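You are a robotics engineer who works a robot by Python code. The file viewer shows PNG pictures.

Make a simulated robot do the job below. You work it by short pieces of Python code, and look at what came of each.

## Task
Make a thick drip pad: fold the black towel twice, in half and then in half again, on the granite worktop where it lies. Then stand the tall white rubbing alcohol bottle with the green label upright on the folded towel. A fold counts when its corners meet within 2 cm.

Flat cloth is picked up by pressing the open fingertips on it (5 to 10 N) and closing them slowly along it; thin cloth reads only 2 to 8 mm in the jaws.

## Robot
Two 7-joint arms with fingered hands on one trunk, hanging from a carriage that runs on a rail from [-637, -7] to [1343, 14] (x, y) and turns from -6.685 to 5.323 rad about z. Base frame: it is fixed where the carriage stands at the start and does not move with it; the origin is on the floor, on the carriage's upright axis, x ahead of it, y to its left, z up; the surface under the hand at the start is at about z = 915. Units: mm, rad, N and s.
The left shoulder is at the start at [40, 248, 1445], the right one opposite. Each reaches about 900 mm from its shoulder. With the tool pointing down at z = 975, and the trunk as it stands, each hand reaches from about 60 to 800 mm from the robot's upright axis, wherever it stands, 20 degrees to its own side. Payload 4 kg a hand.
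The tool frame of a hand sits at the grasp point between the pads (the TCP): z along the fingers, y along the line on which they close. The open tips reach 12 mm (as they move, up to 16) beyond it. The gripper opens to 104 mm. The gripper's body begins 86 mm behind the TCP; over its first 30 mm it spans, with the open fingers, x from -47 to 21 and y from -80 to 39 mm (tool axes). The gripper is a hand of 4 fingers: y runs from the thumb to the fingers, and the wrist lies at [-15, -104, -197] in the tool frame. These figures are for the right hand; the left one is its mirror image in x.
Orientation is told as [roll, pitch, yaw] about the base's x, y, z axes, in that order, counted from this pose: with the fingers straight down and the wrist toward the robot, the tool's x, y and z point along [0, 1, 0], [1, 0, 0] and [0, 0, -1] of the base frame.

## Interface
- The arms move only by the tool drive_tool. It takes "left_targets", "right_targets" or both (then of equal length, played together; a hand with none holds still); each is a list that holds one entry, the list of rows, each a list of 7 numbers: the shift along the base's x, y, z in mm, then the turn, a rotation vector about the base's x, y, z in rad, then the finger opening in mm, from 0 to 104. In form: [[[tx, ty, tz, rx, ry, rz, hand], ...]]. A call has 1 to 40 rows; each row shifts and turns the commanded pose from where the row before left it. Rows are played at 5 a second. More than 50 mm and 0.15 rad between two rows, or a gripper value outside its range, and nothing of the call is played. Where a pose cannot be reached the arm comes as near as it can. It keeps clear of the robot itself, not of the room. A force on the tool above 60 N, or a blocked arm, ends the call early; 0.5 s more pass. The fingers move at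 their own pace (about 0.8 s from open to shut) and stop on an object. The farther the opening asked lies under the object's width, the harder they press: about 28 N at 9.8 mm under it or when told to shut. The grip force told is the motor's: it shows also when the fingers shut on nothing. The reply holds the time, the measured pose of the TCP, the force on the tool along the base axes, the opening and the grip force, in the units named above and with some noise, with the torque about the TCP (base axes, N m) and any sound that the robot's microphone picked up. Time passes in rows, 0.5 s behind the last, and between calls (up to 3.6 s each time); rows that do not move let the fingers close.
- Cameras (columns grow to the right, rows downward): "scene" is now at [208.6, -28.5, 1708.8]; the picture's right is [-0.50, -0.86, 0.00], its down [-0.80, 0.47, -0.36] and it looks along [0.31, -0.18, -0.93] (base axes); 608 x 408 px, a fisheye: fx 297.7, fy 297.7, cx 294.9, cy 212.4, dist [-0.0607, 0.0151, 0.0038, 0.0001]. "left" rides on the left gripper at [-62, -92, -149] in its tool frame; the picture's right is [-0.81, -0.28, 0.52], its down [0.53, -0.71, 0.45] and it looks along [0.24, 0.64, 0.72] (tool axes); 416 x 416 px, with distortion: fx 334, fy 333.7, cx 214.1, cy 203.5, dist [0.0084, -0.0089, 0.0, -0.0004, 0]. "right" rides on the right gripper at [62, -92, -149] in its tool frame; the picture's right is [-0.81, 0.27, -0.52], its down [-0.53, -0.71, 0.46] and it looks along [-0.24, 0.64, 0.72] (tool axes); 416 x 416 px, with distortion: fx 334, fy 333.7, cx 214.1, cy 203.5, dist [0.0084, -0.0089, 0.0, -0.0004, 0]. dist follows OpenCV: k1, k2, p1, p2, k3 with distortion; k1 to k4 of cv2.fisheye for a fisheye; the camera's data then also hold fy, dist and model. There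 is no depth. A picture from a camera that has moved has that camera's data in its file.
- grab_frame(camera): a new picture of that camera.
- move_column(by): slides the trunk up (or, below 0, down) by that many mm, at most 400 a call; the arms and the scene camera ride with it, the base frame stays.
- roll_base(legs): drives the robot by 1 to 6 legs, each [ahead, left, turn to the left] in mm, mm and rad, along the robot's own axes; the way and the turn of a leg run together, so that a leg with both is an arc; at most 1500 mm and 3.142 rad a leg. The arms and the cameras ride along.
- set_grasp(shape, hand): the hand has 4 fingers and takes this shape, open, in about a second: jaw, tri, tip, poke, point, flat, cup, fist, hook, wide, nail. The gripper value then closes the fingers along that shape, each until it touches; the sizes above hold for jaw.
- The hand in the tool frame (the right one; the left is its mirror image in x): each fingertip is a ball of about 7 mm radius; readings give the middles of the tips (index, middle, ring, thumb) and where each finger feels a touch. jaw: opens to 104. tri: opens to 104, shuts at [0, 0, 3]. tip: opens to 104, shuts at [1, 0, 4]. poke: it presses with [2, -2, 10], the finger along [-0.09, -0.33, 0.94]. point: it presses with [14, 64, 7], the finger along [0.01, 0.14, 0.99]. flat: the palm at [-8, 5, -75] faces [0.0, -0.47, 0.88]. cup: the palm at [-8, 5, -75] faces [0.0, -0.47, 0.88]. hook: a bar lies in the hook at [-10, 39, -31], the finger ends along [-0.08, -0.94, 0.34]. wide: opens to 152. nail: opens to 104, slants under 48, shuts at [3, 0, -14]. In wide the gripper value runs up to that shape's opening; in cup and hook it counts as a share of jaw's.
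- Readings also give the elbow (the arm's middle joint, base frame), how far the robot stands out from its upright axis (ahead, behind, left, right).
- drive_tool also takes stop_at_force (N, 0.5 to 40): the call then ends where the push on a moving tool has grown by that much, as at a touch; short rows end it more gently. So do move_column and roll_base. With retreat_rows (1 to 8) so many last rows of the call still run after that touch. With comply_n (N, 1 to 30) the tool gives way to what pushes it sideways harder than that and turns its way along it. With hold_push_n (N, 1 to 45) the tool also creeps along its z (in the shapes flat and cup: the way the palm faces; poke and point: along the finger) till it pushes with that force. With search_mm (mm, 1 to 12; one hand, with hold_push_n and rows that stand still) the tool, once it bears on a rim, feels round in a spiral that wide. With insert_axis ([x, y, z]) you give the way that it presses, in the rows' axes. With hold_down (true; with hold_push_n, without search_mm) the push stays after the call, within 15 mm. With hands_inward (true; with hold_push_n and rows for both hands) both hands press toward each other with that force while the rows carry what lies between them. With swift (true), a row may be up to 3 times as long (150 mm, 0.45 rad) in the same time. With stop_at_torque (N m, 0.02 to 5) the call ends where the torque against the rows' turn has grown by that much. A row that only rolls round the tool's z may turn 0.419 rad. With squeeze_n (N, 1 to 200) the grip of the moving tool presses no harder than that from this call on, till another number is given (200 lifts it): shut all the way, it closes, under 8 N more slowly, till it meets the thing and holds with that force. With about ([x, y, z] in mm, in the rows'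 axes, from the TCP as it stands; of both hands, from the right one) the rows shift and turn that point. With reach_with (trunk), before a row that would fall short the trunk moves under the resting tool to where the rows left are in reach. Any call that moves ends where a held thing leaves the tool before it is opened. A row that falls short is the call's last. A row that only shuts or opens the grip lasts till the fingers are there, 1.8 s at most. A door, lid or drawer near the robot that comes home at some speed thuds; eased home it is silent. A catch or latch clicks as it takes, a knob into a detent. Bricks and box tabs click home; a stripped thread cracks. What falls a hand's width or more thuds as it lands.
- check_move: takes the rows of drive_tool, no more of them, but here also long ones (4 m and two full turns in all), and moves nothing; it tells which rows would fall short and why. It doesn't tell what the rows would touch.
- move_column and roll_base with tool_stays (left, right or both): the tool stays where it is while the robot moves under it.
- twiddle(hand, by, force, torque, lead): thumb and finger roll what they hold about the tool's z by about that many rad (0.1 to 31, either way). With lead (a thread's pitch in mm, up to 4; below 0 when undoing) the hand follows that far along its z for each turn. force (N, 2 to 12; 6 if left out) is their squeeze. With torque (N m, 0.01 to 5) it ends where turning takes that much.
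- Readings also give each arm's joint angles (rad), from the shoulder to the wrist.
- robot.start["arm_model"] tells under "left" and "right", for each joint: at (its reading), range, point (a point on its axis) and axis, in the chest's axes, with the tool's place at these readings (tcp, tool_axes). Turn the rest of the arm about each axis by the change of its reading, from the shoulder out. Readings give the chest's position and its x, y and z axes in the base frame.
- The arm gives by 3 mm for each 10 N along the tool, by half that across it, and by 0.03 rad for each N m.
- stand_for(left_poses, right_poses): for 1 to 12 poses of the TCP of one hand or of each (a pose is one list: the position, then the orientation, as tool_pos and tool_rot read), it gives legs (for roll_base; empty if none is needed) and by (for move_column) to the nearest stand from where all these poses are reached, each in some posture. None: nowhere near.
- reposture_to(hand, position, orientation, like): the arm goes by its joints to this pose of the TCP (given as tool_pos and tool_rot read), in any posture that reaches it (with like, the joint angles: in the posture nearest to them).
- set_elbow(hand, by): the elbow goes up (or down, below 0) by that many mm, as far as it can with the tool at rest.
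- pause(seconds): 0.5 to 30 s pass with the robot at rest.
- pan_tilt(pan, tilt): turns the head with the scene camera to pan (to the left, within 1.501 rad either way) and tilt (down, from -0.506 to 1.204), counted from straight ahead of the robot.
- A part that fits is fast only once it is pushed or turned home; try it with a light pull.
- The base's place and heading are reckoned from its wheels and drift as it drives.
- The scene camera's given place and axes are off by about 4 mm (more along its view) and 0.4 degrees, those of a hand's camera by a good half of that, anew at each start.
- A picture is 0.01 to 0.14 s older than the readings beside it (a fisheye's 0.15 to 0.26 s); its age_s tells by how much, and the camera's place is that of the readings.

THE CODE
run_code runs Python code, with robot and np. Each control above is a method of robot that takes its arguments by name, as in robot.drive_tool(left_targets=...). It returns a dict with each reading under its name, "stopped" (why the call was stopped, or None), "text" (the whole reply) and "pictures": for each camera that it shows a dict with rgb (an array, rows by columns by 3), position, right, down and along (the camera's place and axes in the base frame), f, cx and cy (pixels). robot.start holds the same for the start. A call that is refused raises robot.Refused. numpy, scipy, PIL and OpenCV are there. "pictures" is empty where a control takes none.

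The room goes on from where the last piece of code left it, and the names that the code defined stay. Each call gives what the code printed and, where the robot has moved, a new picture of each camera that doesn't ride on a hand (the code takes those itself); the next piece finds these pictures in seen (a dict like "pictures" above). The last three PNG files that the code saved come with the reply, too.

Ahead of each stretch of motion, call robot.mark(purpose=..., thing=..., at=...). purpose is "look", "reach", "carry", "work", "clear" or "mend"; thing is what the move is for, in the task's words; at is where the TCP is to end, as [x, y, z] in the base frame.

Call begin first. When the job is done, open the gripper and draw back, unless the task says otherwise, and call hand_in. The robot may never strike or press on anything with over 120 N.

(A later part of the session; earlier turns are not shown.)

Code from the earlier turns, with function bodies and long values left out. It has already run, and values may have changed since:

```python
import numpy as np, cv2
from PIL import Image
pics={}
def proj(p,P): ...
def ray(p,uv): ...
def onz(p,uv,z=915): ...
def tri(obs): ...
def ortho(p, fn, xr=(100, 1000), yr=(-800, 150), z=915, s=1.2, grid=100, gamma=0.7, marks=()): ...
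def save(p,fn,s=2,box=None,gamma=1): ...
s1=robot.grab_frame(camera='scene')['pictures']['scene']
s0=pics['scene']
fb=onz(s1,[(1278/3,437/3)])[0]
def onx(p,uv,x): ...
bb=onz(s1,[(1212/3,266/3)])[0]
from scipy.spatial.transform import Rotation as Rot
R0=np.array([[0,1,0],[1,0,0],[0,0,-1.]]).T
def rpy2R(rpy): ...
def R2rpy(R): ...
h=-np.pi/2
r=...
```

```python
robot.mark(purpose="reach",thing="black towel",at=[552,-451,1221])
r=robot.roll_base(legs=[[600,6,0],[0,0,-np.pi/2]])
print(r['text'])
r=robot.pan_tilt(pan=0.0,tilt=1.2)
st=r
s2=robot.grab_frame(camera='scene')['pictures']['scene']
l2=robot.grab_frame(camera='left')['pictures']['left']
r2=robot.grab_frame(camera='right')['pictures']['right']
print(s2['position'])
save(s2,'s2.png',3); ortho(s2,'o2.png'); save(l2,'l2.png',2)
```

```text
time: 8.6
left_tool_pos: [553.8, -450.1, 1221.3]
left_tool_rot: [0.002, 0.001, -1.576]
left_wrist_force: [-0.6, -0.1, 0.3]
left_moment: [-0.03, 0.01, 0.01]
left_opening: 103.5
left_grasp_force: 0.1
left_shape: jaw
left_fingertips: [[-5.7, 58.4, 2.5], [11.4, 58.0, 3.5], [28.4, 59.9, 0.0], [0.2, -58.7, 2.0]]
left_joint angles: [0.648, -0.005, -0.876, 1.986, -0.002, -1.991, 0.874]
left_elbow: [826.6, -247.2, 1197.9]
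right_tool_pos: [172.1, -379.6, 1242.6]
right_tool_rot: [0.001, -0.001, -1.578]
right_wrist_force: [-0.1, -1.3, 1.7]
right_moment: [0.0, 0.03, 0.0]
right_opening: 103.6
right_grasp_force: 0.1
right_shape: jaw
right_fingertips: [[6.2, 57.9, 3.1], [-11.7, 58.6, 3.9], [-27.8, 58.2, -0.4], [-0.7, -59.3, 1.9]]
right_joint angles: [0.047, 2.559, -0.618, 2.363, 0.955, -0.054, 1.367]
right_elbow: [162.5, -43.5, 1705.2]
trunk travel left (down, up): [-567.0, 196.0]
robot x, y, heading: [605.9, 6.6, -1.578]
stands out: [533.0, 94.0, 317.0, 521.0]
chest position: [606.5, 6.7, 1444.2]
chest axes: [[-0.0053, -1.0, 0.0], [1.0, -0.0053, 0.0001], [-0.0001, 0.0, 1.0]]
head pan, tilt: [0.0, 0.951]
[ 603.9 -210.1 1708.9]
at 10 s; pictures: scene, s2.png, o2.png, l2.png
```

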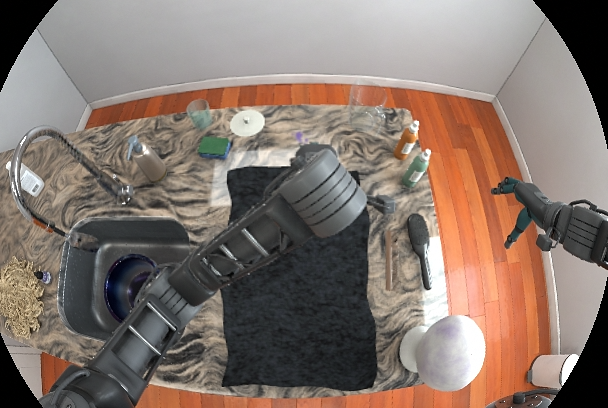

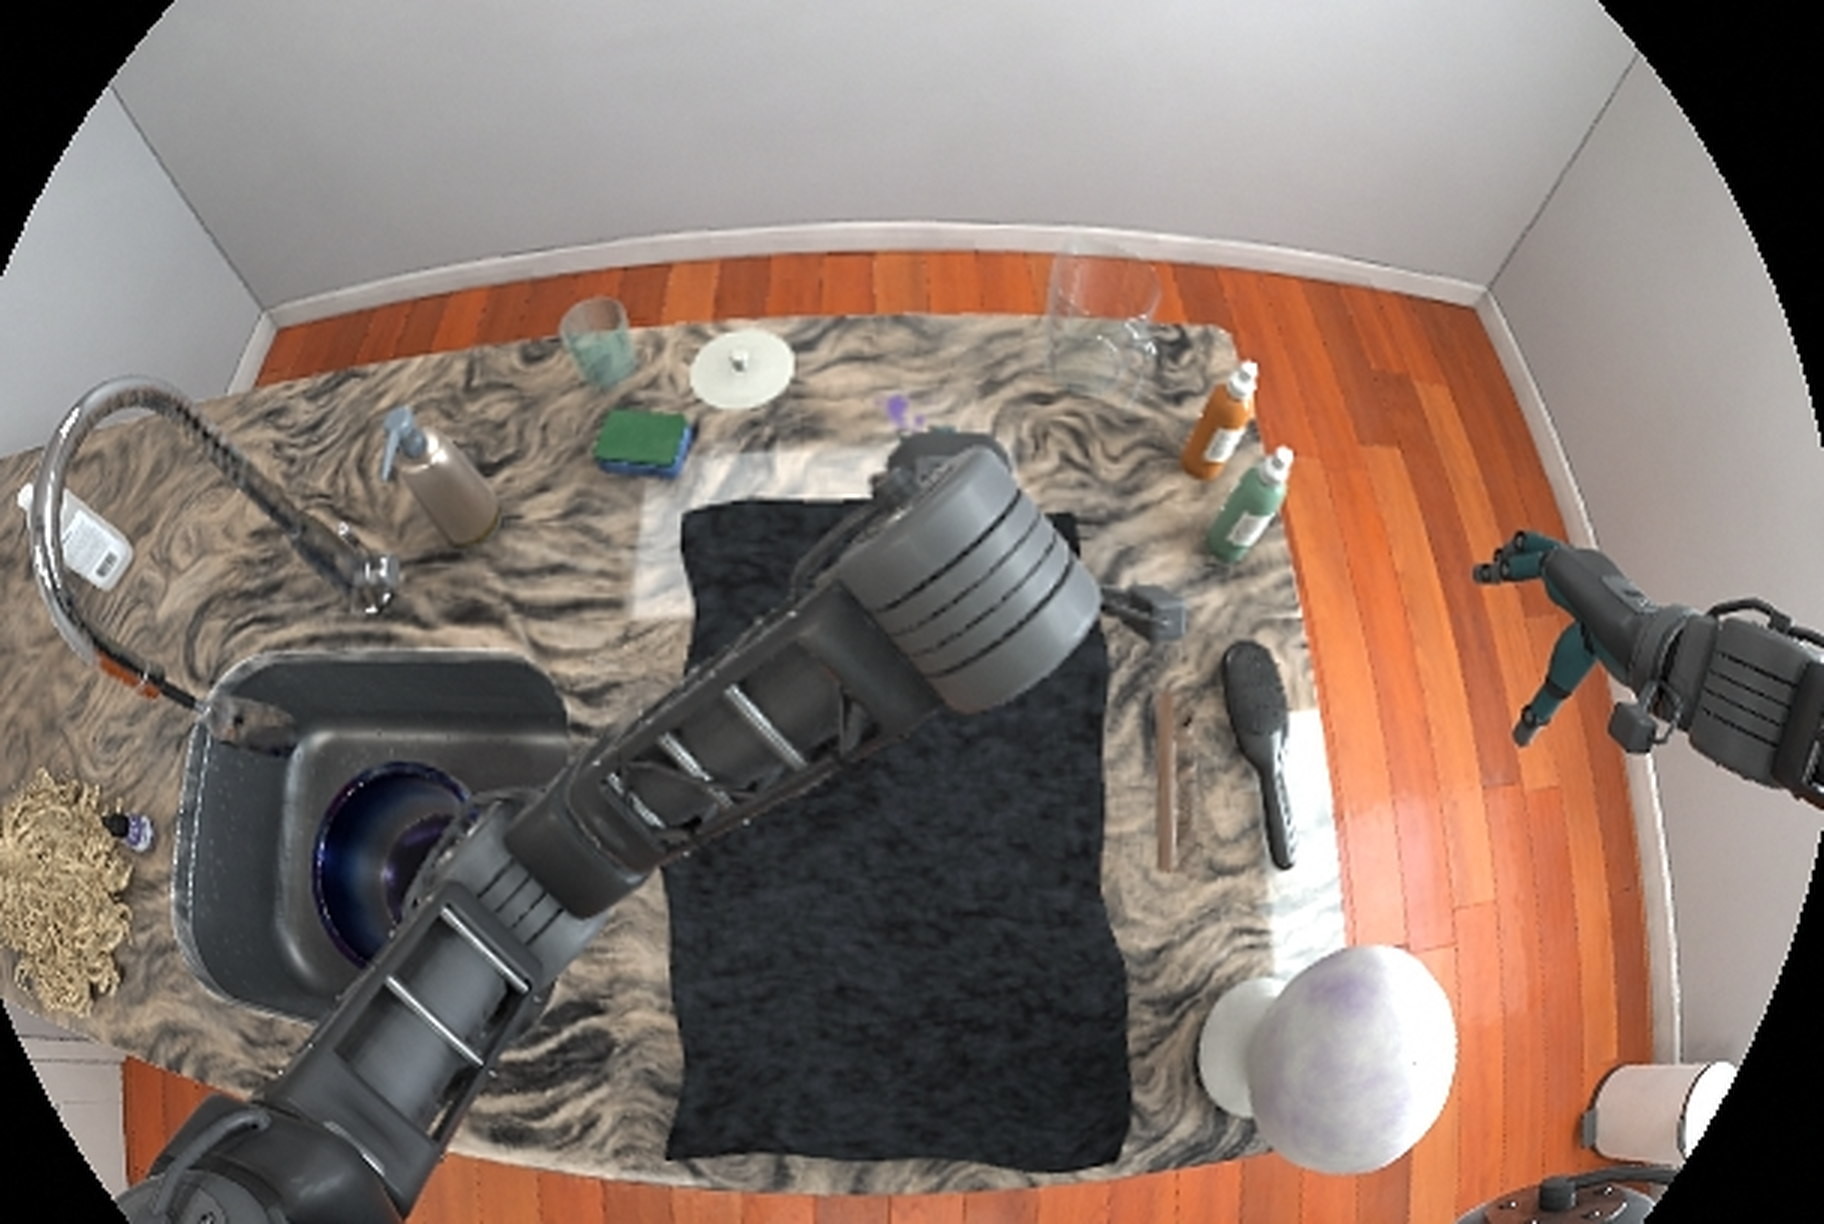

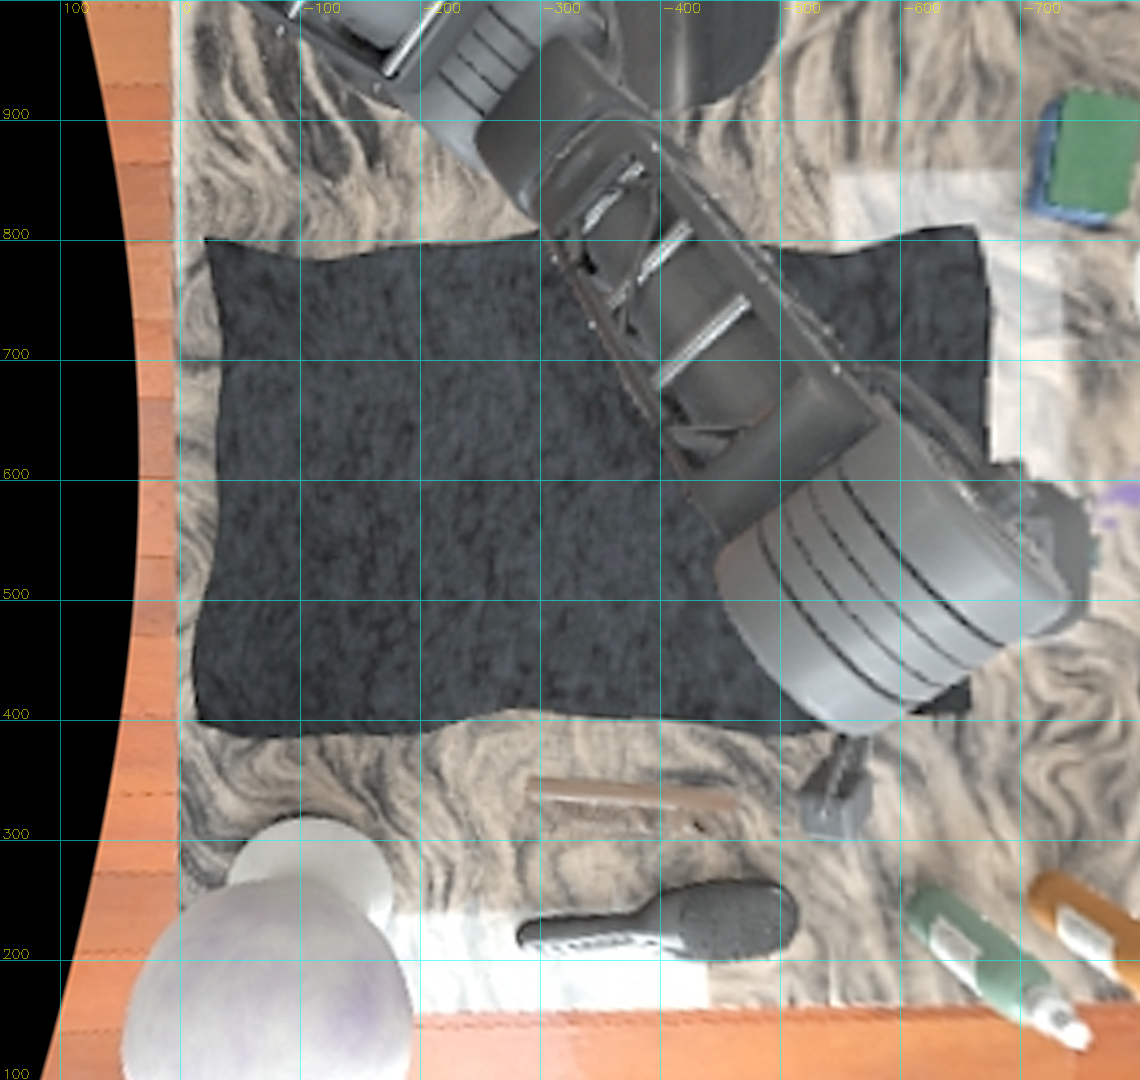

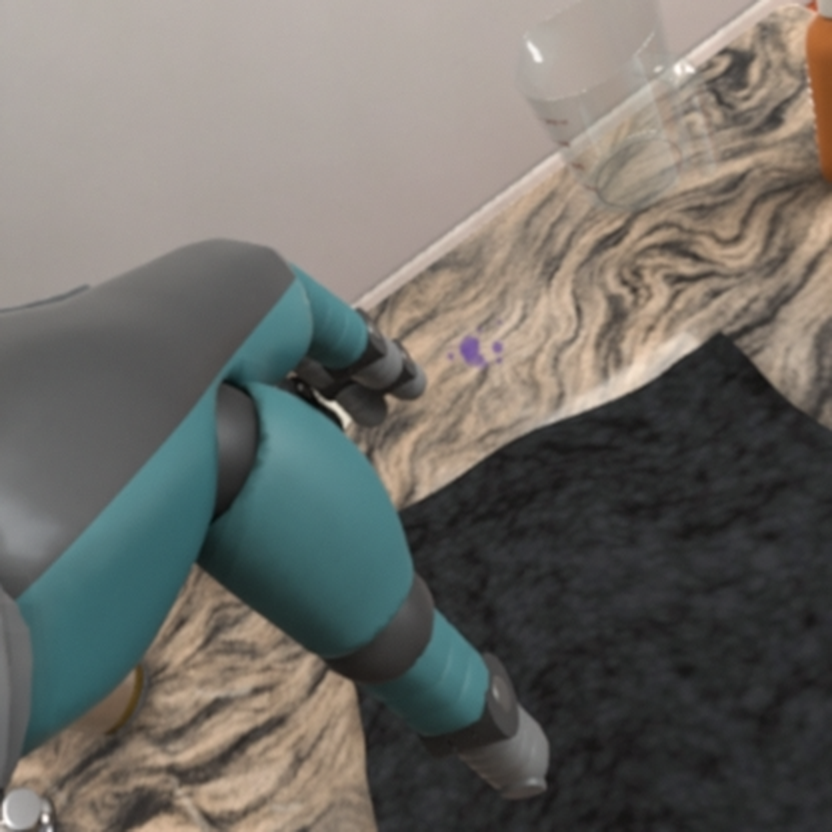

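```python
def px(u,v,s): return ((u+0.5)/s-0.5,(v+0.5)/s-0.5)
print('corners s2',np.round(onz(s2,[px(667,1159,3),px(682,512,3),px(1075,513,3),px(1120,1160,3)],917)))
print('D left cam',onz(l2,[px(722,333,2)],917))
print('head dot',tri([(s0,px(966,818,3)),(s1,px(1081,1131,3)),(s2,px(1414,1062,3))]))
from scipy.optimize import least_squares
sil=[(s0,[(826,870),(860,775),(950,724),(1040,742),(1082,820),(1040,910),(940,958),(860,935)]),(s1,[(914,1150),(960,1070),(1070,1037),(1160,1075),(1186,1130),(1150,1200)]),(s2,[(1250,1070),(1290,985),(1380,946),(1440,985),(1456,1040),(1430,1125),(1350,1172),(1280,1150)])]
def res(q):
    o=[]
    for p,pts in sil:
        D=ray(p,[px(u,v,3) for u,v in pts])/q[3:];O=(p['position']-q[:3])/q[3:]
        D/=np.linalg.norm(D,axis=1,keepdims=True)
        o+=list((np.linalg.norm(np.cross(D,O),axis=1)-1)*90)
    return o
q=least_squares(res,[258,-109,1120,75,90,100]).x;print(np.round(q),np.round(res(q),1))
HEAD=q
print('jug',onz(l2,[px(637,172,2)]))
# arm model
AM=robot.start['arm_model']
def fk(hand,qq):
    m=AM[hand];R=np.eye(3);t=np.zeros(3);pts=[]
    for i in range(7):
        P=np.array(m['point'][i]);a=np.array(m['axis'][i])
        pts.append(R@P+t)
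        Ri=Rot.from_rotvec(a/np.linalg.norm(a)*(qq[i]-m['at'][i])).as_matrix()
        t=t+R@(P-Ri@P);R=R@Ri
    return R@np.array(m['tcp'])+t,R@np.array(m['tool_axes']).T,pts
def ik(hand,pos,R,chest,heading,q0,w=0.02,elbow=None):
    Rc=Rot.from_euler('z',heading).as_matrix()
    pl=Rc.T@(np.array(pos)-chest);Rl=Rc.T@R
    rg=np.array(AM[hand]['range'])
    def f(qq):
        p,Rr,pts=fk(hand,qq)
        o=[(p-pl)/10,Rot.from_matrix(Rr@Rl.T).as_rotvec()*30,w*(qq-q0)]
        if elbow is not None: o.append((Rc@pts[3]+chest-elbow)/3000)
        return np.concatenate(o)
    s=least_squares(f,np.clip(q0,rg[:,0]+1e-3,rg[:,1]-1e-3),bounds=(rg[:,0],rg[:,1]))
    p,Rr,pts=fk(hand,s.x)
    return s.x,np.linalg.norm(p-pl),Rot.from_matrix(Rr@Rl.T).magnitude(),Rc@pts[3]+chest,Rc@pts[5]+chest
def TR(yaw,tilt=0,roll=0):
    # tilt>0: fingers point away from the wrist side (wrist goes back and down)
    return (Rot.from_euler('z',yaw)*Rot.from_euler('y',-tilt)*Rot.from_euler('x',roll)).as_matrix()@R0
chest=np.array(st['chest position']);hd=-1.576
for hand,x in [('left',785),('right',428)]:
    qq=np.array(st[hand+'_joint angles'])
    p0=np.array(st[hand+'_tool_pos'])
    path=[(p0+(np.array([x,-630,930])-p0)*t,0) for t in (0.25,.5,.75,1)]+[((x,-540,1040),0.1),((x,-440,1120),0.25),((x,-340,1140),0.4),((x,-240,1110),0.55),((x,-140,1030),0.65),((x,-45,935),0.65)]
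    for p,t in path:
        qq,e,er,el,wr=ik(hand,p,TR(-np.pi/2,t),chest,hd,qq)
        print(hand,np.round(p),np.round(qq,2),round(e,1),round(er,3),np.round(el),np.round(wr))
```

```text
corners s2 [[ 801.  -21.  917.]
 [ 813. -662.  917.]
 [ 405. -658.  917.]
 [ 395.  -16.  917.]]
D left cam [[ 405.15235835 -659.82796539  917.        ]]
head dot (array([ 259.80617562, -113.10140385, 1194.92418887]), [array([0.2, 0.2]), array([-0.5, -0.5]), array([ 0.2, -0.4])])
[ 259. -110. 1107.   76.   90.   93.] [-1.3  0.1  2.   1.4  1.6 -1.1 -0.  -0.2  1.1 -2.6 -2.2 -1.   2.9  1.4
  3.  -5.5 -2.2  0.2 -0.5 -1.2 -0.4  3.7]
jug [[ 366.55178321 -863.78903232  915.        ]]
left [ 611. -495. 1148.] [ 0.54  0.17 -0.81  1.94  0.04 -1.75  0.83] 0.0 0.0 [ 886. -220. 1178.] [ 626. -391. 1346.]
left [ 669. -540. 1076.] [ 0.48  0.29 -0.75  1.8   0.09 -1.48  0.78] 0.0 0.0 [ 927. -200. 1173.] [ 684. -436. 1273.]
left [ 727. -585. 1003.] [ 0.46  0.35 -0.71  1.58  0.15 -1.21  0.72] 0.0 0.0 [ 948. -195. 1176.] [ 742. -481. 1200.]
left [ 785. -630.  930.] [ 0.52  0.35 -0.69  1.24  0.22 -0.92  0.61] 0.0 0.0 [ 945. -209. 1185.] [ 800. -526. 1127.]
left [ 785 -540 1040] [ 0.28  0.56 -0.61  1.9   0.14 -1.21  0.75] 0.0 0.0 [1012. -139. 1179.] [ 800. -416. 1226.]
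left [ 785 -440 1120] [ 0.02  0.72 -0.53  2.39 -0.03 -1.33  0.88] 0.0 0.0 [1058.  -68. 1192.] [ 800. -290. 1285.]
left [ 785 -340 1140] [-0.8  -0.4  -0.21  2.51 -0.19 -0.66 -0.29] 48.6 0.042 [ 723.  157. 1216.] [ 780. -191. 1239.]
left [ 785 -240 1110] [-1.15  0.48 -0.4   2.51 -1.57 -0.64  1.56] 29.0 0.063 [ 994.  222. 1299.] [ 790.  -42. 1184.]
left [ 785 -140 1030] [-1.15  0.77 -0.65  2.28 -1.92 -1.05  2.01] 0.0 0.0 [1068.  179. 1322.] [ 800.   62. 1124.]
left [785 -45 935] [-1.05  0.65 -0.79  1.83 -2.11 -1.23  2.3 ] 0.0 0.0 [1034.  190. 1291.] [ 800.  157. 1029.]
right [ 236. -442. 1164.] [-0.34  2.2  -0.18  2.26  0.72 -0.44  1.55] 0.0 0.0 [  92. -122. 1610.] [ 221. -338. 1362.]
right [ 300. -505. 1086.] [-0.96  2.33  0.29  2.03  0.53 -0.55  1.85] 0.0 0.0 [ 127. -235. 1552.] [ 285. -400. 1284.]
right [ 364. -567. 1008.] [-1.15  2.57  0.36  1.83  0.47 -0.48  2.09] 43.8 0.032 [ 189. -297. 1531.] [ 325. -445. 1241.]
right [ 428. -630.  930.] [-1.15  2.57  0.39  1.81  0.46 -0.42  2.1 ] 155.8 0.095 [ 190. -297. 1532.] [ 330. -456. 1249.]
right [ 428 -540 1040] [-1.15  2.57  0.48  1.99  0.41 -0.7   2.15] 38.7 0.046 [ 192. -298. 1533.] [ 383. -408. 1257.]
right [ 428 -440 1120] [-1.09  2.5   0.48  2.38  0.23 -1.16  2.29] 0.0 0.0 [ 175. -282. 1545.] [ 413. -290. 1285.]
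right [ 428 -340 1140] [-1.15  2.57  0.37  2.51 -0.   -1.41  2.47] 57.1 0.042 [ 189. -297. 1531.] [ 405. -224. 1262.]
right [ 428 -240 1110] [-0.36  1.07 -1.17  2.51 -1.29 -1.36  1.67] 28.8 0.063 [  88.   22. 1270.] [ 424.  -42. 1184.]
right [ 428 -140 1030] [-0.5   1.04 -1.35  2.28 -1.64 -1.47  1.91] 0.0 0.0 [  94.   54. 1274.] [ 413.   63. 1124.]
right [428 -45 935] [-0.55  0.84 -1.43  1.84 -1.76 -1.58  2.16] 0.0 0.0 [ 137.   89. 1238.] [ 413.  158. 1029.]
at 10 s; pictures: none, as the robot has not moved
```

```python
from scipy.interpolate import PchipInterpolator
from scipy.spatial.transform import Slerp
def cur(hand,s=None):
    s=s or st
    return np.array(s[hand+'_tool_pos'],float),rpy2R(s[hand+'_tool_rot']),float(s[hand+'_opening'])
def rows_from(poses):
    out=[]
    for (p0,Ra,_),(p1,Rb,o) in zip(poses[:-1],poses[1:]):
        out.append([float(v) for v in list(np.array(p1)-np.array(p0))+list(Rot.from_matrix(Rb@Ra.T).as_rotvec())+[min(104,max(0,o))]])
    return out
def spline(way,n,ts=None,ease=0.5):
    P=np.array([w[0] for w in way],float)
    if ts is None:
        d=np.linalg.norm(np.diff(P,axis=0),axis=1)+1e-3;ts=np.r_[0,np.cumsum(d)]
    ts=np.array(ts,float)/ts[-1]
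    u=np.linspace(0,1,n+1);u=(1-ease)*u+ease*(0.5-0.5*np.cos(np.pi*u));u=np.clip(u,0,1)
    PP=PchipInterpolator(ts,P)(u)
    RR=Slerp(ts,Rot.from_matrix(np.array([w[1] for w in way])))(u).as_matrix()
    OO=np.interp(u,ts,[w[2] for w in way])
    return list(zip(PP,RR,OO))
def mx(rows):
    a=np.array(rows);return round(np.linalg.norm(a[:,:3],axis=1).max(),1),round(np.linalg.norm(a[:,3:6],axis=1).max(),3)
def chk(L=None,R=None):
    kw={}
    if L is not None: kw['left_targets']=[L]
    if R is not None: kw['right_targets']=[R]
    r=robot.check_move(**kw)
    print('\n'.join(l for l in r['text'].split('\n') if 'fingertips' not in l)[:1200])
def show(r,hands=('left','right')):
    print('t',r.get('time'),'stopped',r['stopped'])
    for l in r['text'].split('\n'):
        if l.startswith(('left_','right_')):
            if l.split('_')[0] in hands and 'shape' not in l: print(l)
        elif not l.startswith(('time','stands out','chest axes','head pan')): print(l)
H=-np.pi/2
for dz in (0,-50,-100):
  print('trunk up',-dz)
  out={}
  for hand,x in [('left',788),('right',428)]:
    way=[cur(hand),((x,-630,1000+dz),TR(H),50),((x,-630,928+dz),TR(H),50)]
    for (y,z,t) in [(-590,980,0.03),(-540,1035,0.1),(-490,1080,0.15),(-440,1110,0.2),(-390,1125,0.27),(-340,1125,0.35),(-290,1110,0.42),(-240,1085,0.5),(-190,1050,0.55),(-140,1010,0.6),(-90,970,0.6),(-45,935,0.6)]:
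        way.append(((x,y,z+dz),TR(H,t),0))
    out[hand]=rows_from(way)
  chk(out['left'],out['right'])
```

```text
trunk up 0
left hand would fall short: row 7, 8, 9, 10, 11, 12, 13, 14 (row 7: joint 4 at its end (1 is at the shoulder); short by 9.0 mm and 0.017 rad; another posture of the arm reaches the last pose; with reach_with the robot looks for a place from which the rows are in reach)
right hand would fall short: row 7, 8, 9, 10, 11, 12, 13, 14 (row 7: joint 4 at its end (1 is at the shoulder); short by 5.0 mm and 0.0 rad; another posture of the arm reaches the last pose; with reach_with the robot looks for a place from which the rows are in reach)
trunk up 50
left hand would fall short: row 8, 9 (row 8: joint 4 at its end (1 is at the shoulder); short by 7.0 mm and 0.017 rad; another posture of the arm reaches the last pose; with reach_with the robot looks for a place from which the rows are in reach)
right hand would fall short: row 9 (row 9: joint 4 at its end (1 is at the shoulder); short by 52.0 mm and 0.07 rad; another posture of the arm reaches the last pose; with reach_with the robot looks for a place from which the rows are in reach)
trunk up 100
every row is in reach
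at 10 s; pictures: scene
```

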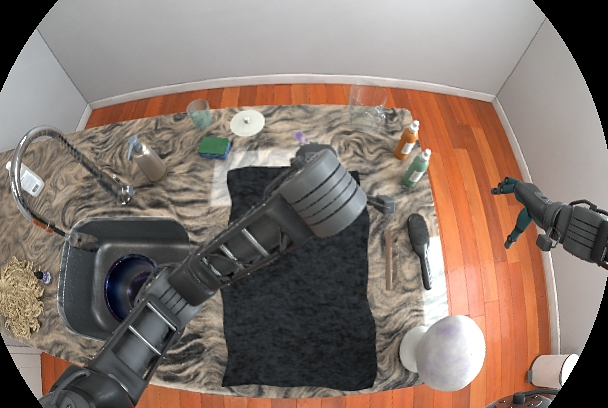

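```python
robot.mark(purpose="reach",thing="black towel, far corners",at=[787,-625,975])
st=robot.move_column(by=95)
L=rows_from(spline([cur('left'),((745,-600,1090),TR(H),62),((787,-625,975),TR(H),52)],16))
R=rows_from(spline([cur('right'),((395,-560,1130),TR(H),62),((428,-616,975),TR(H),52)],16))
print(mx(L),mx(R))
r=robot.check_move(left_targets=[L],right_targets=[R]);print(r['text'][:300])
if r['text'].startswith('every row'):
    st=robot.drive_tool(left_targets=[L],right_targets=[R]);show(st)
    def grab(c): return robot.grab_frame(camera=c)['pictures'][c]
    l3=grab('left');r3=grab('right')
    a=np.hstack([l3['rgb'],r3['rgb']]);Image.fromarray((255*(a/255.)**0.7).astype(np.uint8)).resize((1664,832),Image.LANCZOS).save('h.png')
```

```text
(np.float64(36.0), np.float64(0.001)) (np.float64(40.8), np.float64(0.001))
right hand would fall short: row 10, 11, 12, 13, 14, 15, 16 (row 10: joint 1, 2 at its end (1 is at the shoulder); short by 25.0 mm and 0.0 rad; another posture of the arm reaches the last pose; with reach_with the robot looks for a place from which the rows are in reach)
left fingertips at the last
at 11 s; pictures: scene
```

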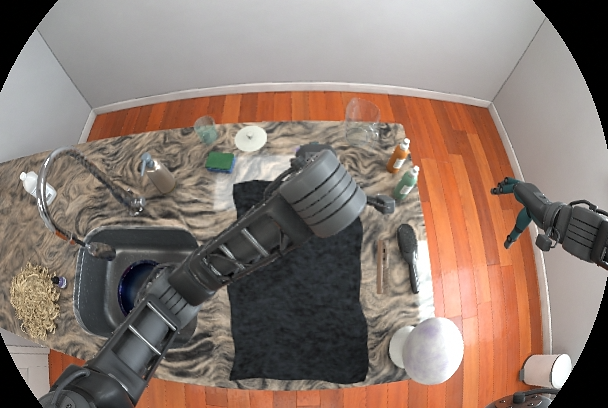

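```python
show(st)
def grab(c): return robot.grab_frame(camera=c)['pictures'][c]
def foldway(x):
    return [((x,y,z),TR(H,t),0) for (y,z,t) in [(-590,980,0.03),(-540,1035,0.1),(-490,1080,0.15),(-440,1110,0.2),(-390,1125,0.27),(-340,1125,0.35),(-290,1110,0.42),(-240,1085,0.5),(-190,1050,0.55),(-140,1010,0.6),(-90,970,0.6),(-45,935,0.6)]]
for via in [None,(330,-500,1130),(330,-470,1130),(360,-520,1100),(300,-450,1130)]:
    way=[cur('right')]+([(via,TR(H),62)] if via else [])+[((428,-616,975),TR(H),52)]
    ps=spline(way,16)
    print(via);chk(R=rows_from(ps+[((428,-616,928),TR(H),52)]+foldway(428)))
```

```text
t 11.5 stopped None
left_tool_pos: [554.4, -450.0, 1315.1]
left_tool_rot: [0.002, 0.001, -1.576]
left_wrist_force: [-0.6, 1.0, 1.2]
left_moment: [0.0, 0.03, 0.0]
left_opening: 103.5
left_grasp_force: 0.1
left_fingertips: [[-5.7, 58.4, 2.5], [11.4, 58.0, 3.5], [28.4, 59.9, 0.0], [0.2, -58.7, 2.0]]
left_joint angles: [0.648, -0.005, -0.876, 1.986, -0.002, -1.991, 0.876]
left_elbow: [826.8, -243.6, 1292.8]
right_tool_pos: [171.8, -379.8, 1337.0]
right_tool_rot: [0.001, -0.001, -1.578]
right_wrist_force: [-0.8, -0.5, -0.4]
right_moment: [-0.01, 0.0, -0.01]
right_opening: 103.6
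right_grasp_force: 0.1
right_fingertips: [[6.2, 57.9, 3.1], [-11.7, 58.6, 3.9], [-27.8, 58.2, -0.4], [-0.7, -59.3, 1.9]]
right_joint angles: [0.047, 2.56, -0.618, 2.363, 0.962, -0.052, 1.361]
right_elbow: [162.6, -45.5, 1803.1]
trunk travel left (down, up): [-662.0, 101.0]
robot x, y, heading: [605.9, 6.5, -1.578]
chest position: [604.1, 6.6, 1538.6]
None
right hand would fall short: row 10, 11, 12, 13, 14, 15, 16, 17, 18, 19, 20, 21, 22, 23, 24, 25, 26, 27, 28, 29 (row 10: joint 1, 2 at its end (1 is at the shoulder); short by 27.0 mm and 0.0 rad; another posture of the arm reaches the last pose; with reach_with the robot looks for a place from which the rows are in reach)
(330, -500, 1130)
right hand would fall short: row 10, 11, 12, 13, 14, 15, 16, 17, 18, 19, 20, 21, 22, 23, 24, 25, 26, 27, 28, 29 (row 10: joint 1, 2 at its end (1 is at the shoulder); short by 28.0 mm and 0.0 rad; another posture of the arm reaches the last pose; with reach_with the robot looks for a place from which the rows are in reach)
(330, -470, 1130)
right hand would fall short: row 10, 11, 12, 13, 14, 15, 16, 17, 18, 19, 20, 21, 22, 23, 24, 25, 26, 27, 28, 29 (row 10: joint 1, 2 at its end (1 is at the shoulder); short by 33.0 mm and 0.0 rad; another posture of the arm reaches the last pose; with reach_with the robot looks for a place from which the rows are in reach)
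(360, -520, 1100)
right hand would fall short: row 10, 11, 12, 13, 14, 15, 16, 17, 18, 19, 20, 21, 22, 23, 24, 25, 26, 27, 28, 29 (row 10: joint 1, 2 at its end (1 is at the shoulder); short by 27.0 mm and 0.0 rad; another posture of the arm reaches the last pose; with reach_with the robot looks for a place from which the rows are in reach)
(300, -450, 1130)
right hand would fall short: row 10, 11, 12, 13, 14, 15, 16, 17, 18, 19, 20, 21, 22, 23, 24, 25, 26, 27, 28, 29 (row 10: joint 1, 2 at its end (1 is at the shoulder); short by 39.0 mm and 0.0 rad; another posture of the arm reaches the last pose; with reach_with the robot looks for a place from which the rows are in reach)
at 11 s; pictures: scene
```

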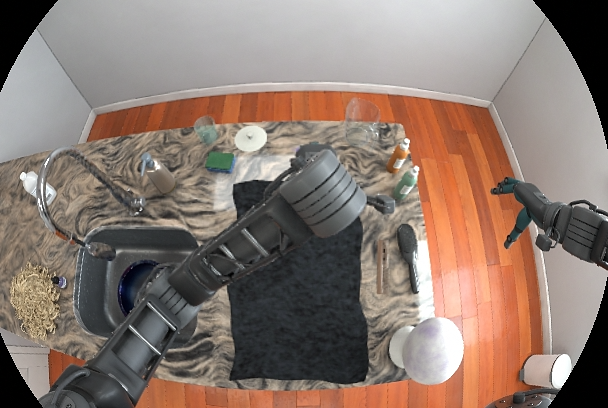

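```python
chest=np.array(st['chest position'],float)
Rc=Rot.from_euler('z',hd).as_matrix()
def W(hand,qq):
    p,Rr,pts=fk(hand,qq);return Rc@p+chest,Rc@Rr,Rc@pts[3]+chest,Rc@pts[5]+chest
q0=np.array(st['right_joint angles'])
for el in [(250,-200,1300),(200,-250,1400),(330,-180,1230)]:
    qq,e,er,elb,wr=ik('right',(428,-616,1000),TR(H),chest,hd,np.array([0.5,0.6,-0.7,1.1,0.2,-0.9,0.6]),w=0.001,elbow=np.array(el))
    print(np.round(qq,2),e,er,np.round(elb))
    for t in np.linspace(0,1,7):
        p,Rr,e_,w_=W('right',q0+(qq-q0)*t);print('   ',np.round(p),np.round(R2rpy(Rr),2),np.round(e_),np.round(w_))
```

```text
[ 0.56  0.4  -0.88  1.21  0.25 -0.86  0.76] 7.976174547188054e-05 1.4956266320067883e-07 [ 249. -213. 1289.]
    [ 171. -380. 1338.] [ 0.   -0.   -1.58] [ 162.  -44. 1801.] [ 157. -276. 1535.]
    [ 122. -438. 1316.] [ 0.02 -0.14 -1.62] [  82.  -31. 1716.] [ 109. -306. 1496.]
    [  91. -486. 1263.] [ 0.04 -0.22 -1.68] [  38.  -39. 1609.] [  85. -340. 1432.]
    [  99. -529. 1184.] [ 0.05 -0.22 -1.74] [  34.  -67. 1498.] [  99. -382. 1353.]
    [ 160. -569. 1099.] [ 0.05 -0.17 -1.75] [  72. -112. 1398.] [ 159. -431. 1275.]
    [ 274. -601. 1031.] [ 0.04 -0.09 -1.69] [ 147. -165. 1326.] [ 267. -479. 1218.]
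    [ 428. -616. 1000.] [ 0.   -0.   -1.57] [ 249. -213. 1289.] [ 413. -512. 1197.]
[ 1.    0.53 -1.66  1.21  0.49 -0.71  1.27] 0.0004126329059395895 6.214823778532552e-07 [ 218. -280. 1378.]
    [ 171. -380. 1338.] [ 0.   -0.   -1.58] [ 162.  -44. 1801.] [ 157. -276. 1535.]
    [  98. -413. 1308.] [ 0.11 -0.11 -1.78] [  84.  -15. 1718.] [  88. -284. 1490.]
    [  69. -438. 1228.] [ 0.21 -0.1  -1.93] [  39.  -20. 1615.] [  59. -304. 1407.]
    [ 102. -471. 1128.] [ 0.26 -0.02 -1.97] [  32.  -60. 1513.] [  84. -346. 1313.]
    [ 189. -514. 1044.] [ 0.24  0.05 -1.9 ] [  63. -128. 1432.] [ 162. -404. 1237.]
    [ 306. -563.  998.] [ 0.16  0.06 -1.76] [ 127. -207. 1385.] [ 278. -464. 1197.]
    [ 428. -616. 1000.] [ 0.   -0.   -1.57] [ 218. -280. 1378.] [ 413. -512. 1197.]
[ 0.35  0.1  -0.32  1.21  0.01 -0.9   0.33] 1.2521046344715879e-05 2.512578367966123e-08 [ 331. -172. 1245.]
    [ 171. -380. 1338.] [ 0.   -0.   -1.58] [ 162.  -44. 1801.] [ 157. -276. 1535.]
    [ 149. -460. 1323.] [-0.03 -0.19 -1.48] [  75.  -40. 1704.] [ 128. -321. 1498.]
    [ 128. -530. 1294.] [-0.07 -0.34 -1.48] [  33.  -51. 1582.] [ 113. -366. 1445.]
    [ 123. -585. 1238.] [-0.08 -0.41 -1.56] [  43.  -75. 1456.] [ 123. -410. 1378.]
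    [ 159. -621. 1155.] [-0.07 -0.36 -1.65] [ 104. -109. 1346.] [ 171. -453. 1302.]
    [ 259. -634. 1063.] [-0.04 -0.21 -1.67] [ 205. -145. 1272.] [ 267. -490. 1235.]
    [ 428. -616. 1000.] [-0.    0.   -1.57] [ 331. -172. 1245.] [ 413. -512. 1197.]
at 11 s; pictures: none, as the robot has not moved
```

```python
ok=[]
for via in [(260,-560,1280),(300,-600,1250),(400,-560,1300),(420,-450,1300),(420,-420,1150),(200,-400,1200),(380,-620,1200),(150,-520,1300)]:
  for yaw,tl in [(0,0),(0.5,0),(-0.5,0),(0,0.4)]:
    way=[cur('right'),(via,TR(H+yaw,tl),62),((428,-616,975),TR(H),52)]
    rr=rows_from(spline(way,20)+[((428,-616,928),TR(H),52)]+foldway(428))
    t=robot.check_move(right_targets=[rr])['text']
    print(via,yaw,tl,t[:60].replace('\n',' '))
```

```text
(260, -560, 1280) 0 0 right hand would fall short: row 13, 14, 15, 16, 17, 18, 19,
(260, -560, 1280) 0.5 0 right hand would fall short: row 14, 15, 16, 17, 18, 19, 20,
(260, -560, 1280) -0.5 0 right hand would fall short: row 13, 14, 15, 16, 17, 18, 19,
(260, -560, 1280) 0 0.4 right hand would fall short: row 13, 14, 15, 16, 17, 18, 19,
(300, -600, 1250) 0 0 right hand would fall short: row 13, 14, 15, 16, 17, 18, 19,
(300, -600, 1250) 0.5 0 right hand would fall short: row 13, 14, 15, 16, 17, 18, 19,
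(300, -600, 1250) -0.5 0 right hand would fall short: row 12, 13, 14, 15, 16, 17, 18,
(300, -600, 1250) 0 0.4 right hand would fall short: row 13, 14, 15, 16, 17, 18, 19,
(400, -560, 1300) 0 0 right hand would fall short: row 14, 15, 16, 17, 18, 19, 20,
(400, -560, 1300) 0.5 0 right hand would fall short: row 14, 15, 16, 17, 18, 19, 20,
(400, -560, 1300) -0.5 0 right hand would fall short: row 13, 14, 15, 16, 17, 18, 19,
(400, -560, 1300) 0 0.4 right hand would fall short: row 14, 15, 16, 17, 18, 19, 20,
(420, -450, 1300) 0 0 right hand would fall short: row 14, 15, 16, 17, 18, 19, 20,
(420, -450, 1300) 0.5 0 right hand would fall short: row 14, 15, 16, 17, 18, 19, 20,
(420, -450, 1300) -0.5 0 right hand would fall short: row 8, 9, 10, 11, 12, 13, 14, 1
(420, -450, 1300) 0 0.4 right hand would fall short: row 3, 4, 5, 6, 7, 8, 9, 10, 14
(420, -420, 1150) 0 0 right hand would fall short: row 11, 12, 13, 14, 15, 16, 17,
(420, -420, 1150) 0.5 0 right hand would fall short: row 12, 13, 14, 15, 16, 17, 18,
(420, -420, 1150) -0.5 0 right hand would fall short: row 4, 5, 6, 10, 11, 12, 13, 14
(420, -420, 1150) 0 0.4 right hand would fall short: row 4, 5, 6, 7, 8, 9, 10, 11 (r
(200, -400, 1200) 0 0 every row is in reach right fingertips at the last pose, as 
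(200, -400, 1200) 0.5 0 right hand would fall short: row 12, 13, 14, 15, 16, 17, 18,
(200, -400, 1200) -0.5 0 every row is in reach right fingertips at the last pose, as 
(200, -400, 1200) 0 0.4 every row is in reach right fingertips at the last pose, as 
(380, -620, 1200) 0 0 right hand would fall short: row 12, 13, 14, 15, 16, 17, 18,
(380, -620, 1200) 0.5 0 right hand would fall short: row 12, 13, 14, 15, 16, 17, 18,
(380, -620, 1200) -0.5 0 right hand would fall short: row 11, 12, 13, 14, 15, 16, 17,
(380, -620, 1200) 0 0.4 right hand would fall short: row 12, 13, 14, 15, 16, 17, 18,
(150, -520, 1300) 0 0 right hand would fall short: row 14, 15, 16, 17, 18, 19, 20,
(150, -520, 1300) 0.5 0 right hand would fall short: row 14, 15, 16, 17, 18, 19, 20,
(150, -520, 1300) -0.5 0 right hand would fall short: row 14, 15, 16, 17, 18, 19, 20,
(150, -520, 1300) 0 0.4 every row is in reach right fingertips at the last pose, as
at 11 s; pictures: scene
```

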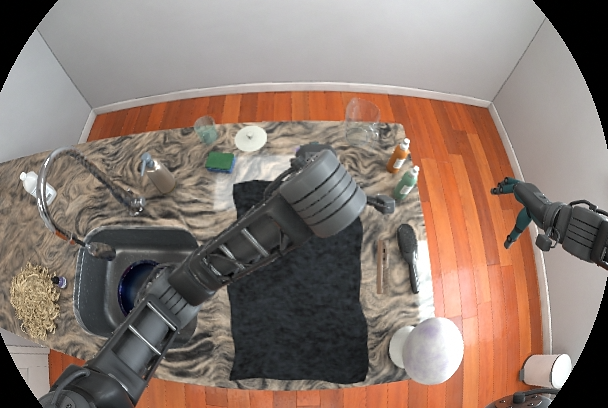

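```python
def hands_pic(fn='h.png',g=0.7):
    l=grab('left');r=grab('right')
    a=np.hstack([l['rgb'],r['rgb']]);Image.fromarray((255*(a/255.)**g).astype(np.uint8)).resize((1664,832),Image.LANCZOS).save(fn)
    return l,r
good=None
for vias in [[(195,-395,1195),(350,-490,1085)],[(185,-390,1180),(330,-470,1075)],[(200,-400,1200)]]:
    ps=spline([cur('right')]+[(v,TR(H),o) for v,o in zip(vias,(80,60))]+[((428,-616,975),TR(H),52)],18)
    R=rows_from(ps)
    t=robot.check_move(right_targets=[rows_from(ps+[((428,-616,928),TR(H),52)]+foldway(428))])['text'];print(vias,mx(R),t[:100])
    if t.startswith('every row'): good=R;break
L=rows_from(spline([cur('left'),((745,-600,1090),TR(H),62),((787,-625,975),TR(H),52)],18))
r=robot.check_move(left_targets=[L],right_targets=[good]);print(r['text'][:100])
if r['text'].startswith('every row'):
    robot.mark(purpose="reach",thing="black towel, far corners",at=[787,-625,975])
    st=robot.drive_tool(left_targets=[L],right_targets=[good]);show(st)
    l3,r3=hands_pic()
```

```text
[(195, -395, 1195), (350, -490, 1085)] (np.float64(43.6), np.float64(0.002)) every row is in reach
right fingertips at the last pose, as now bent (base frame): [[435.0, -95.0, 9
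every row is in reach
left fingertips at the last pose, as now bent (base frame): [[781.0, -683.0, 9
t 15.8 stopped None
left_tool_pos: [788.5, -625.7, 976.9]
left_tool_rot: [0.0, -0.001, -1.568]
left_wrist_force: [-0.1, 0.0, -0.2]
left_moment: [-0.02, 0.01, -0.02]
left_opening: 51.8
left_grasp_force: 0.1
left_fingertips: [[-5.7, 33.0, 4.3], [11.3, 33.0, 4.6], [27.2, 33.9, -0.7], [0.1, -34.1, 3.0]]
left_joint angles: [0.581, 0.375, -0.894, 1.086, 0.258, -0.77, 0.754]
left_elbow: [951.0, -224.3, 1290.5]
right_tool_pos: [427.8, -617.2, 976.3]
right_tool_rot: [0.002, 0.002, -1.567]
right_wrist_force: [0.7, -0.3, -0.3]
right_moment: [0.01, 0.0, 0.01]
right_opening: 52.2
right_grasp_force: 0.0
right_fingertips: [[6.3, 34.1, 4.3], [-11.1, 33.1, 4.1], [-27.2, 34.2, 0.0], [-0.1, -33.6, 3.1]]
right_joint angles: [0.532, 0.342, -0.817, 1.114, 0.215, -0.792, 0.705]
right_elbow: [267.4, -207.8, 1280.5]
left joints allow a turn about the tool's z of: [0.524, -1.222]
right joints allow a turn about the tool's z of: [1.222, -1.222]
trunk travel left (down, up): [-662.0, 101.0]
robot x, y, heading: [605.9, 6.5, -1.578]
chest position: [605.5, 6.1, 1540.2]
at 16 s; pictures: scene, h.png
```

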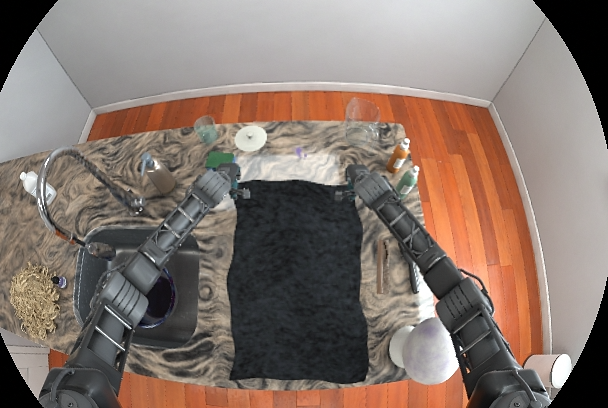

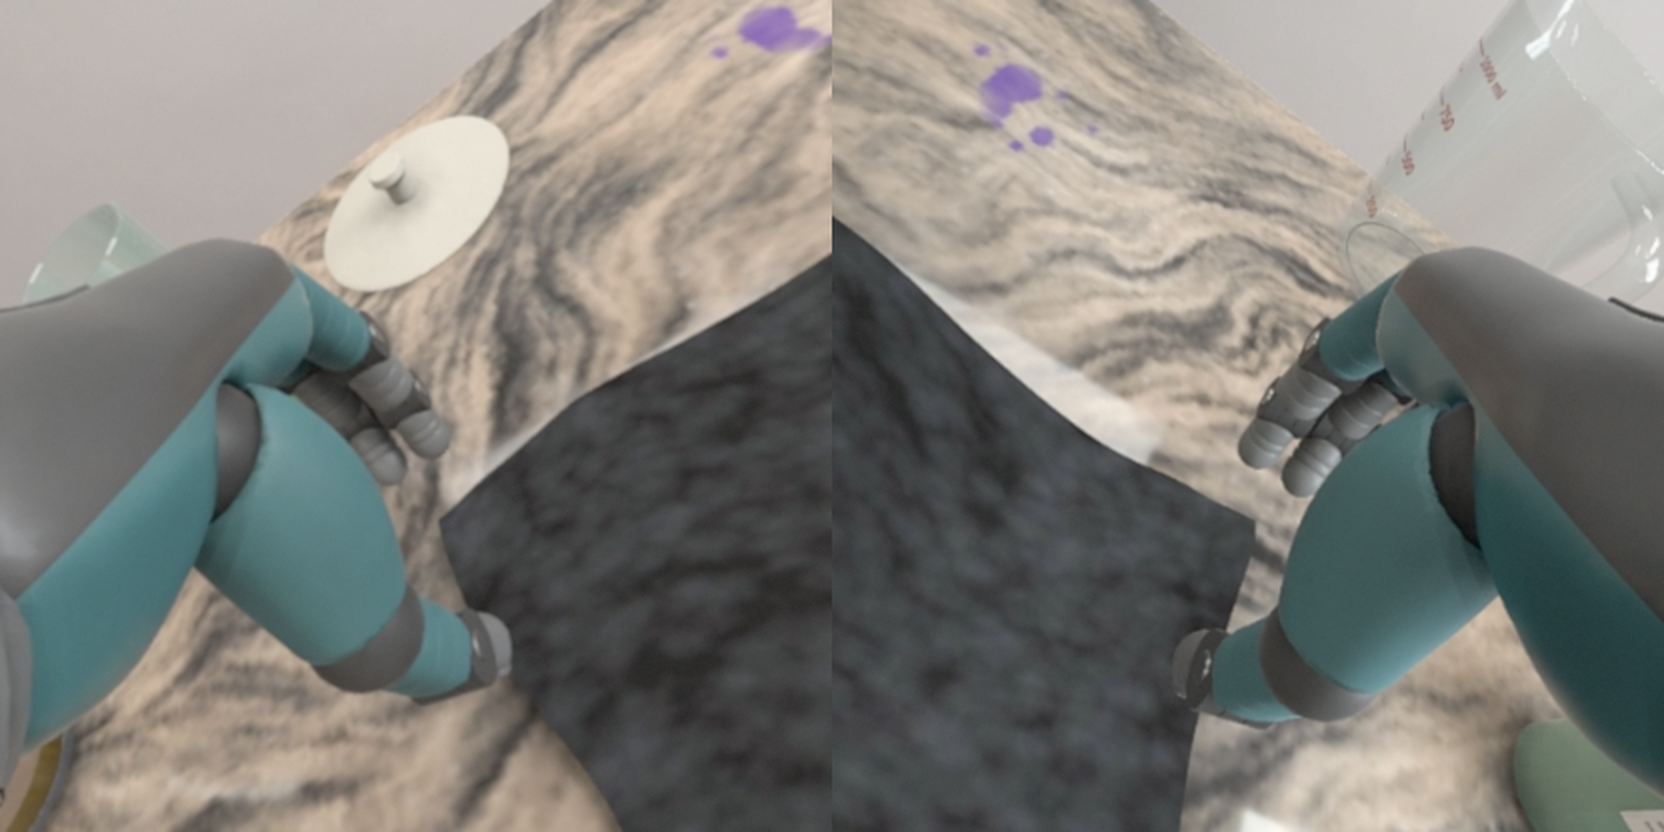

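```python
def tips(hand,s=None):
    s=s or st
    p,R,_=cur(hand,s);return np.array([p+R@np.array(t) for t in s[hand+'_fingertips']])
print(onz(l3,[px(440,521,2),px(578,398,2)],918),onz(r3,[px(1254-832,522,2)],918))
print(np.round(tips('left')),np.round(tips('right')))
ortho(l3,'ol.png',xr=(620,860),yr=(-730,-500),z=918,s=4,grid=20,marks=tips('left'))
ortho(r3,'or.png',xr=(360,600),yr=(-730,-500),z=918,s=4,grid=20,marks=tips('right'))
s3=grab('scene');ortho(s3,'o3.png',xr=(300,900),yr=(-750,50),z=918,s=1.8,grid=50)
```

```text
[[ 807.43829637 -665.71296433  918.        ]
 [ 739.10206022 -680.89997978  918.        ]] [[ 406.15702941 -658.13382466  918.        ]]
[[ 783. -659.  973.]
 [ 800. -659.  972.]
 [ 816. -660.  978.]
 [ 789. -592.  974.]] [[ 434. -651.  972.]
 [ 417. -650.  972.]
 [ 401. -652.  976.]
 [ 428. -584.  973.]]
at 16 s; pictures: ol.png, or.png, o3.png
```

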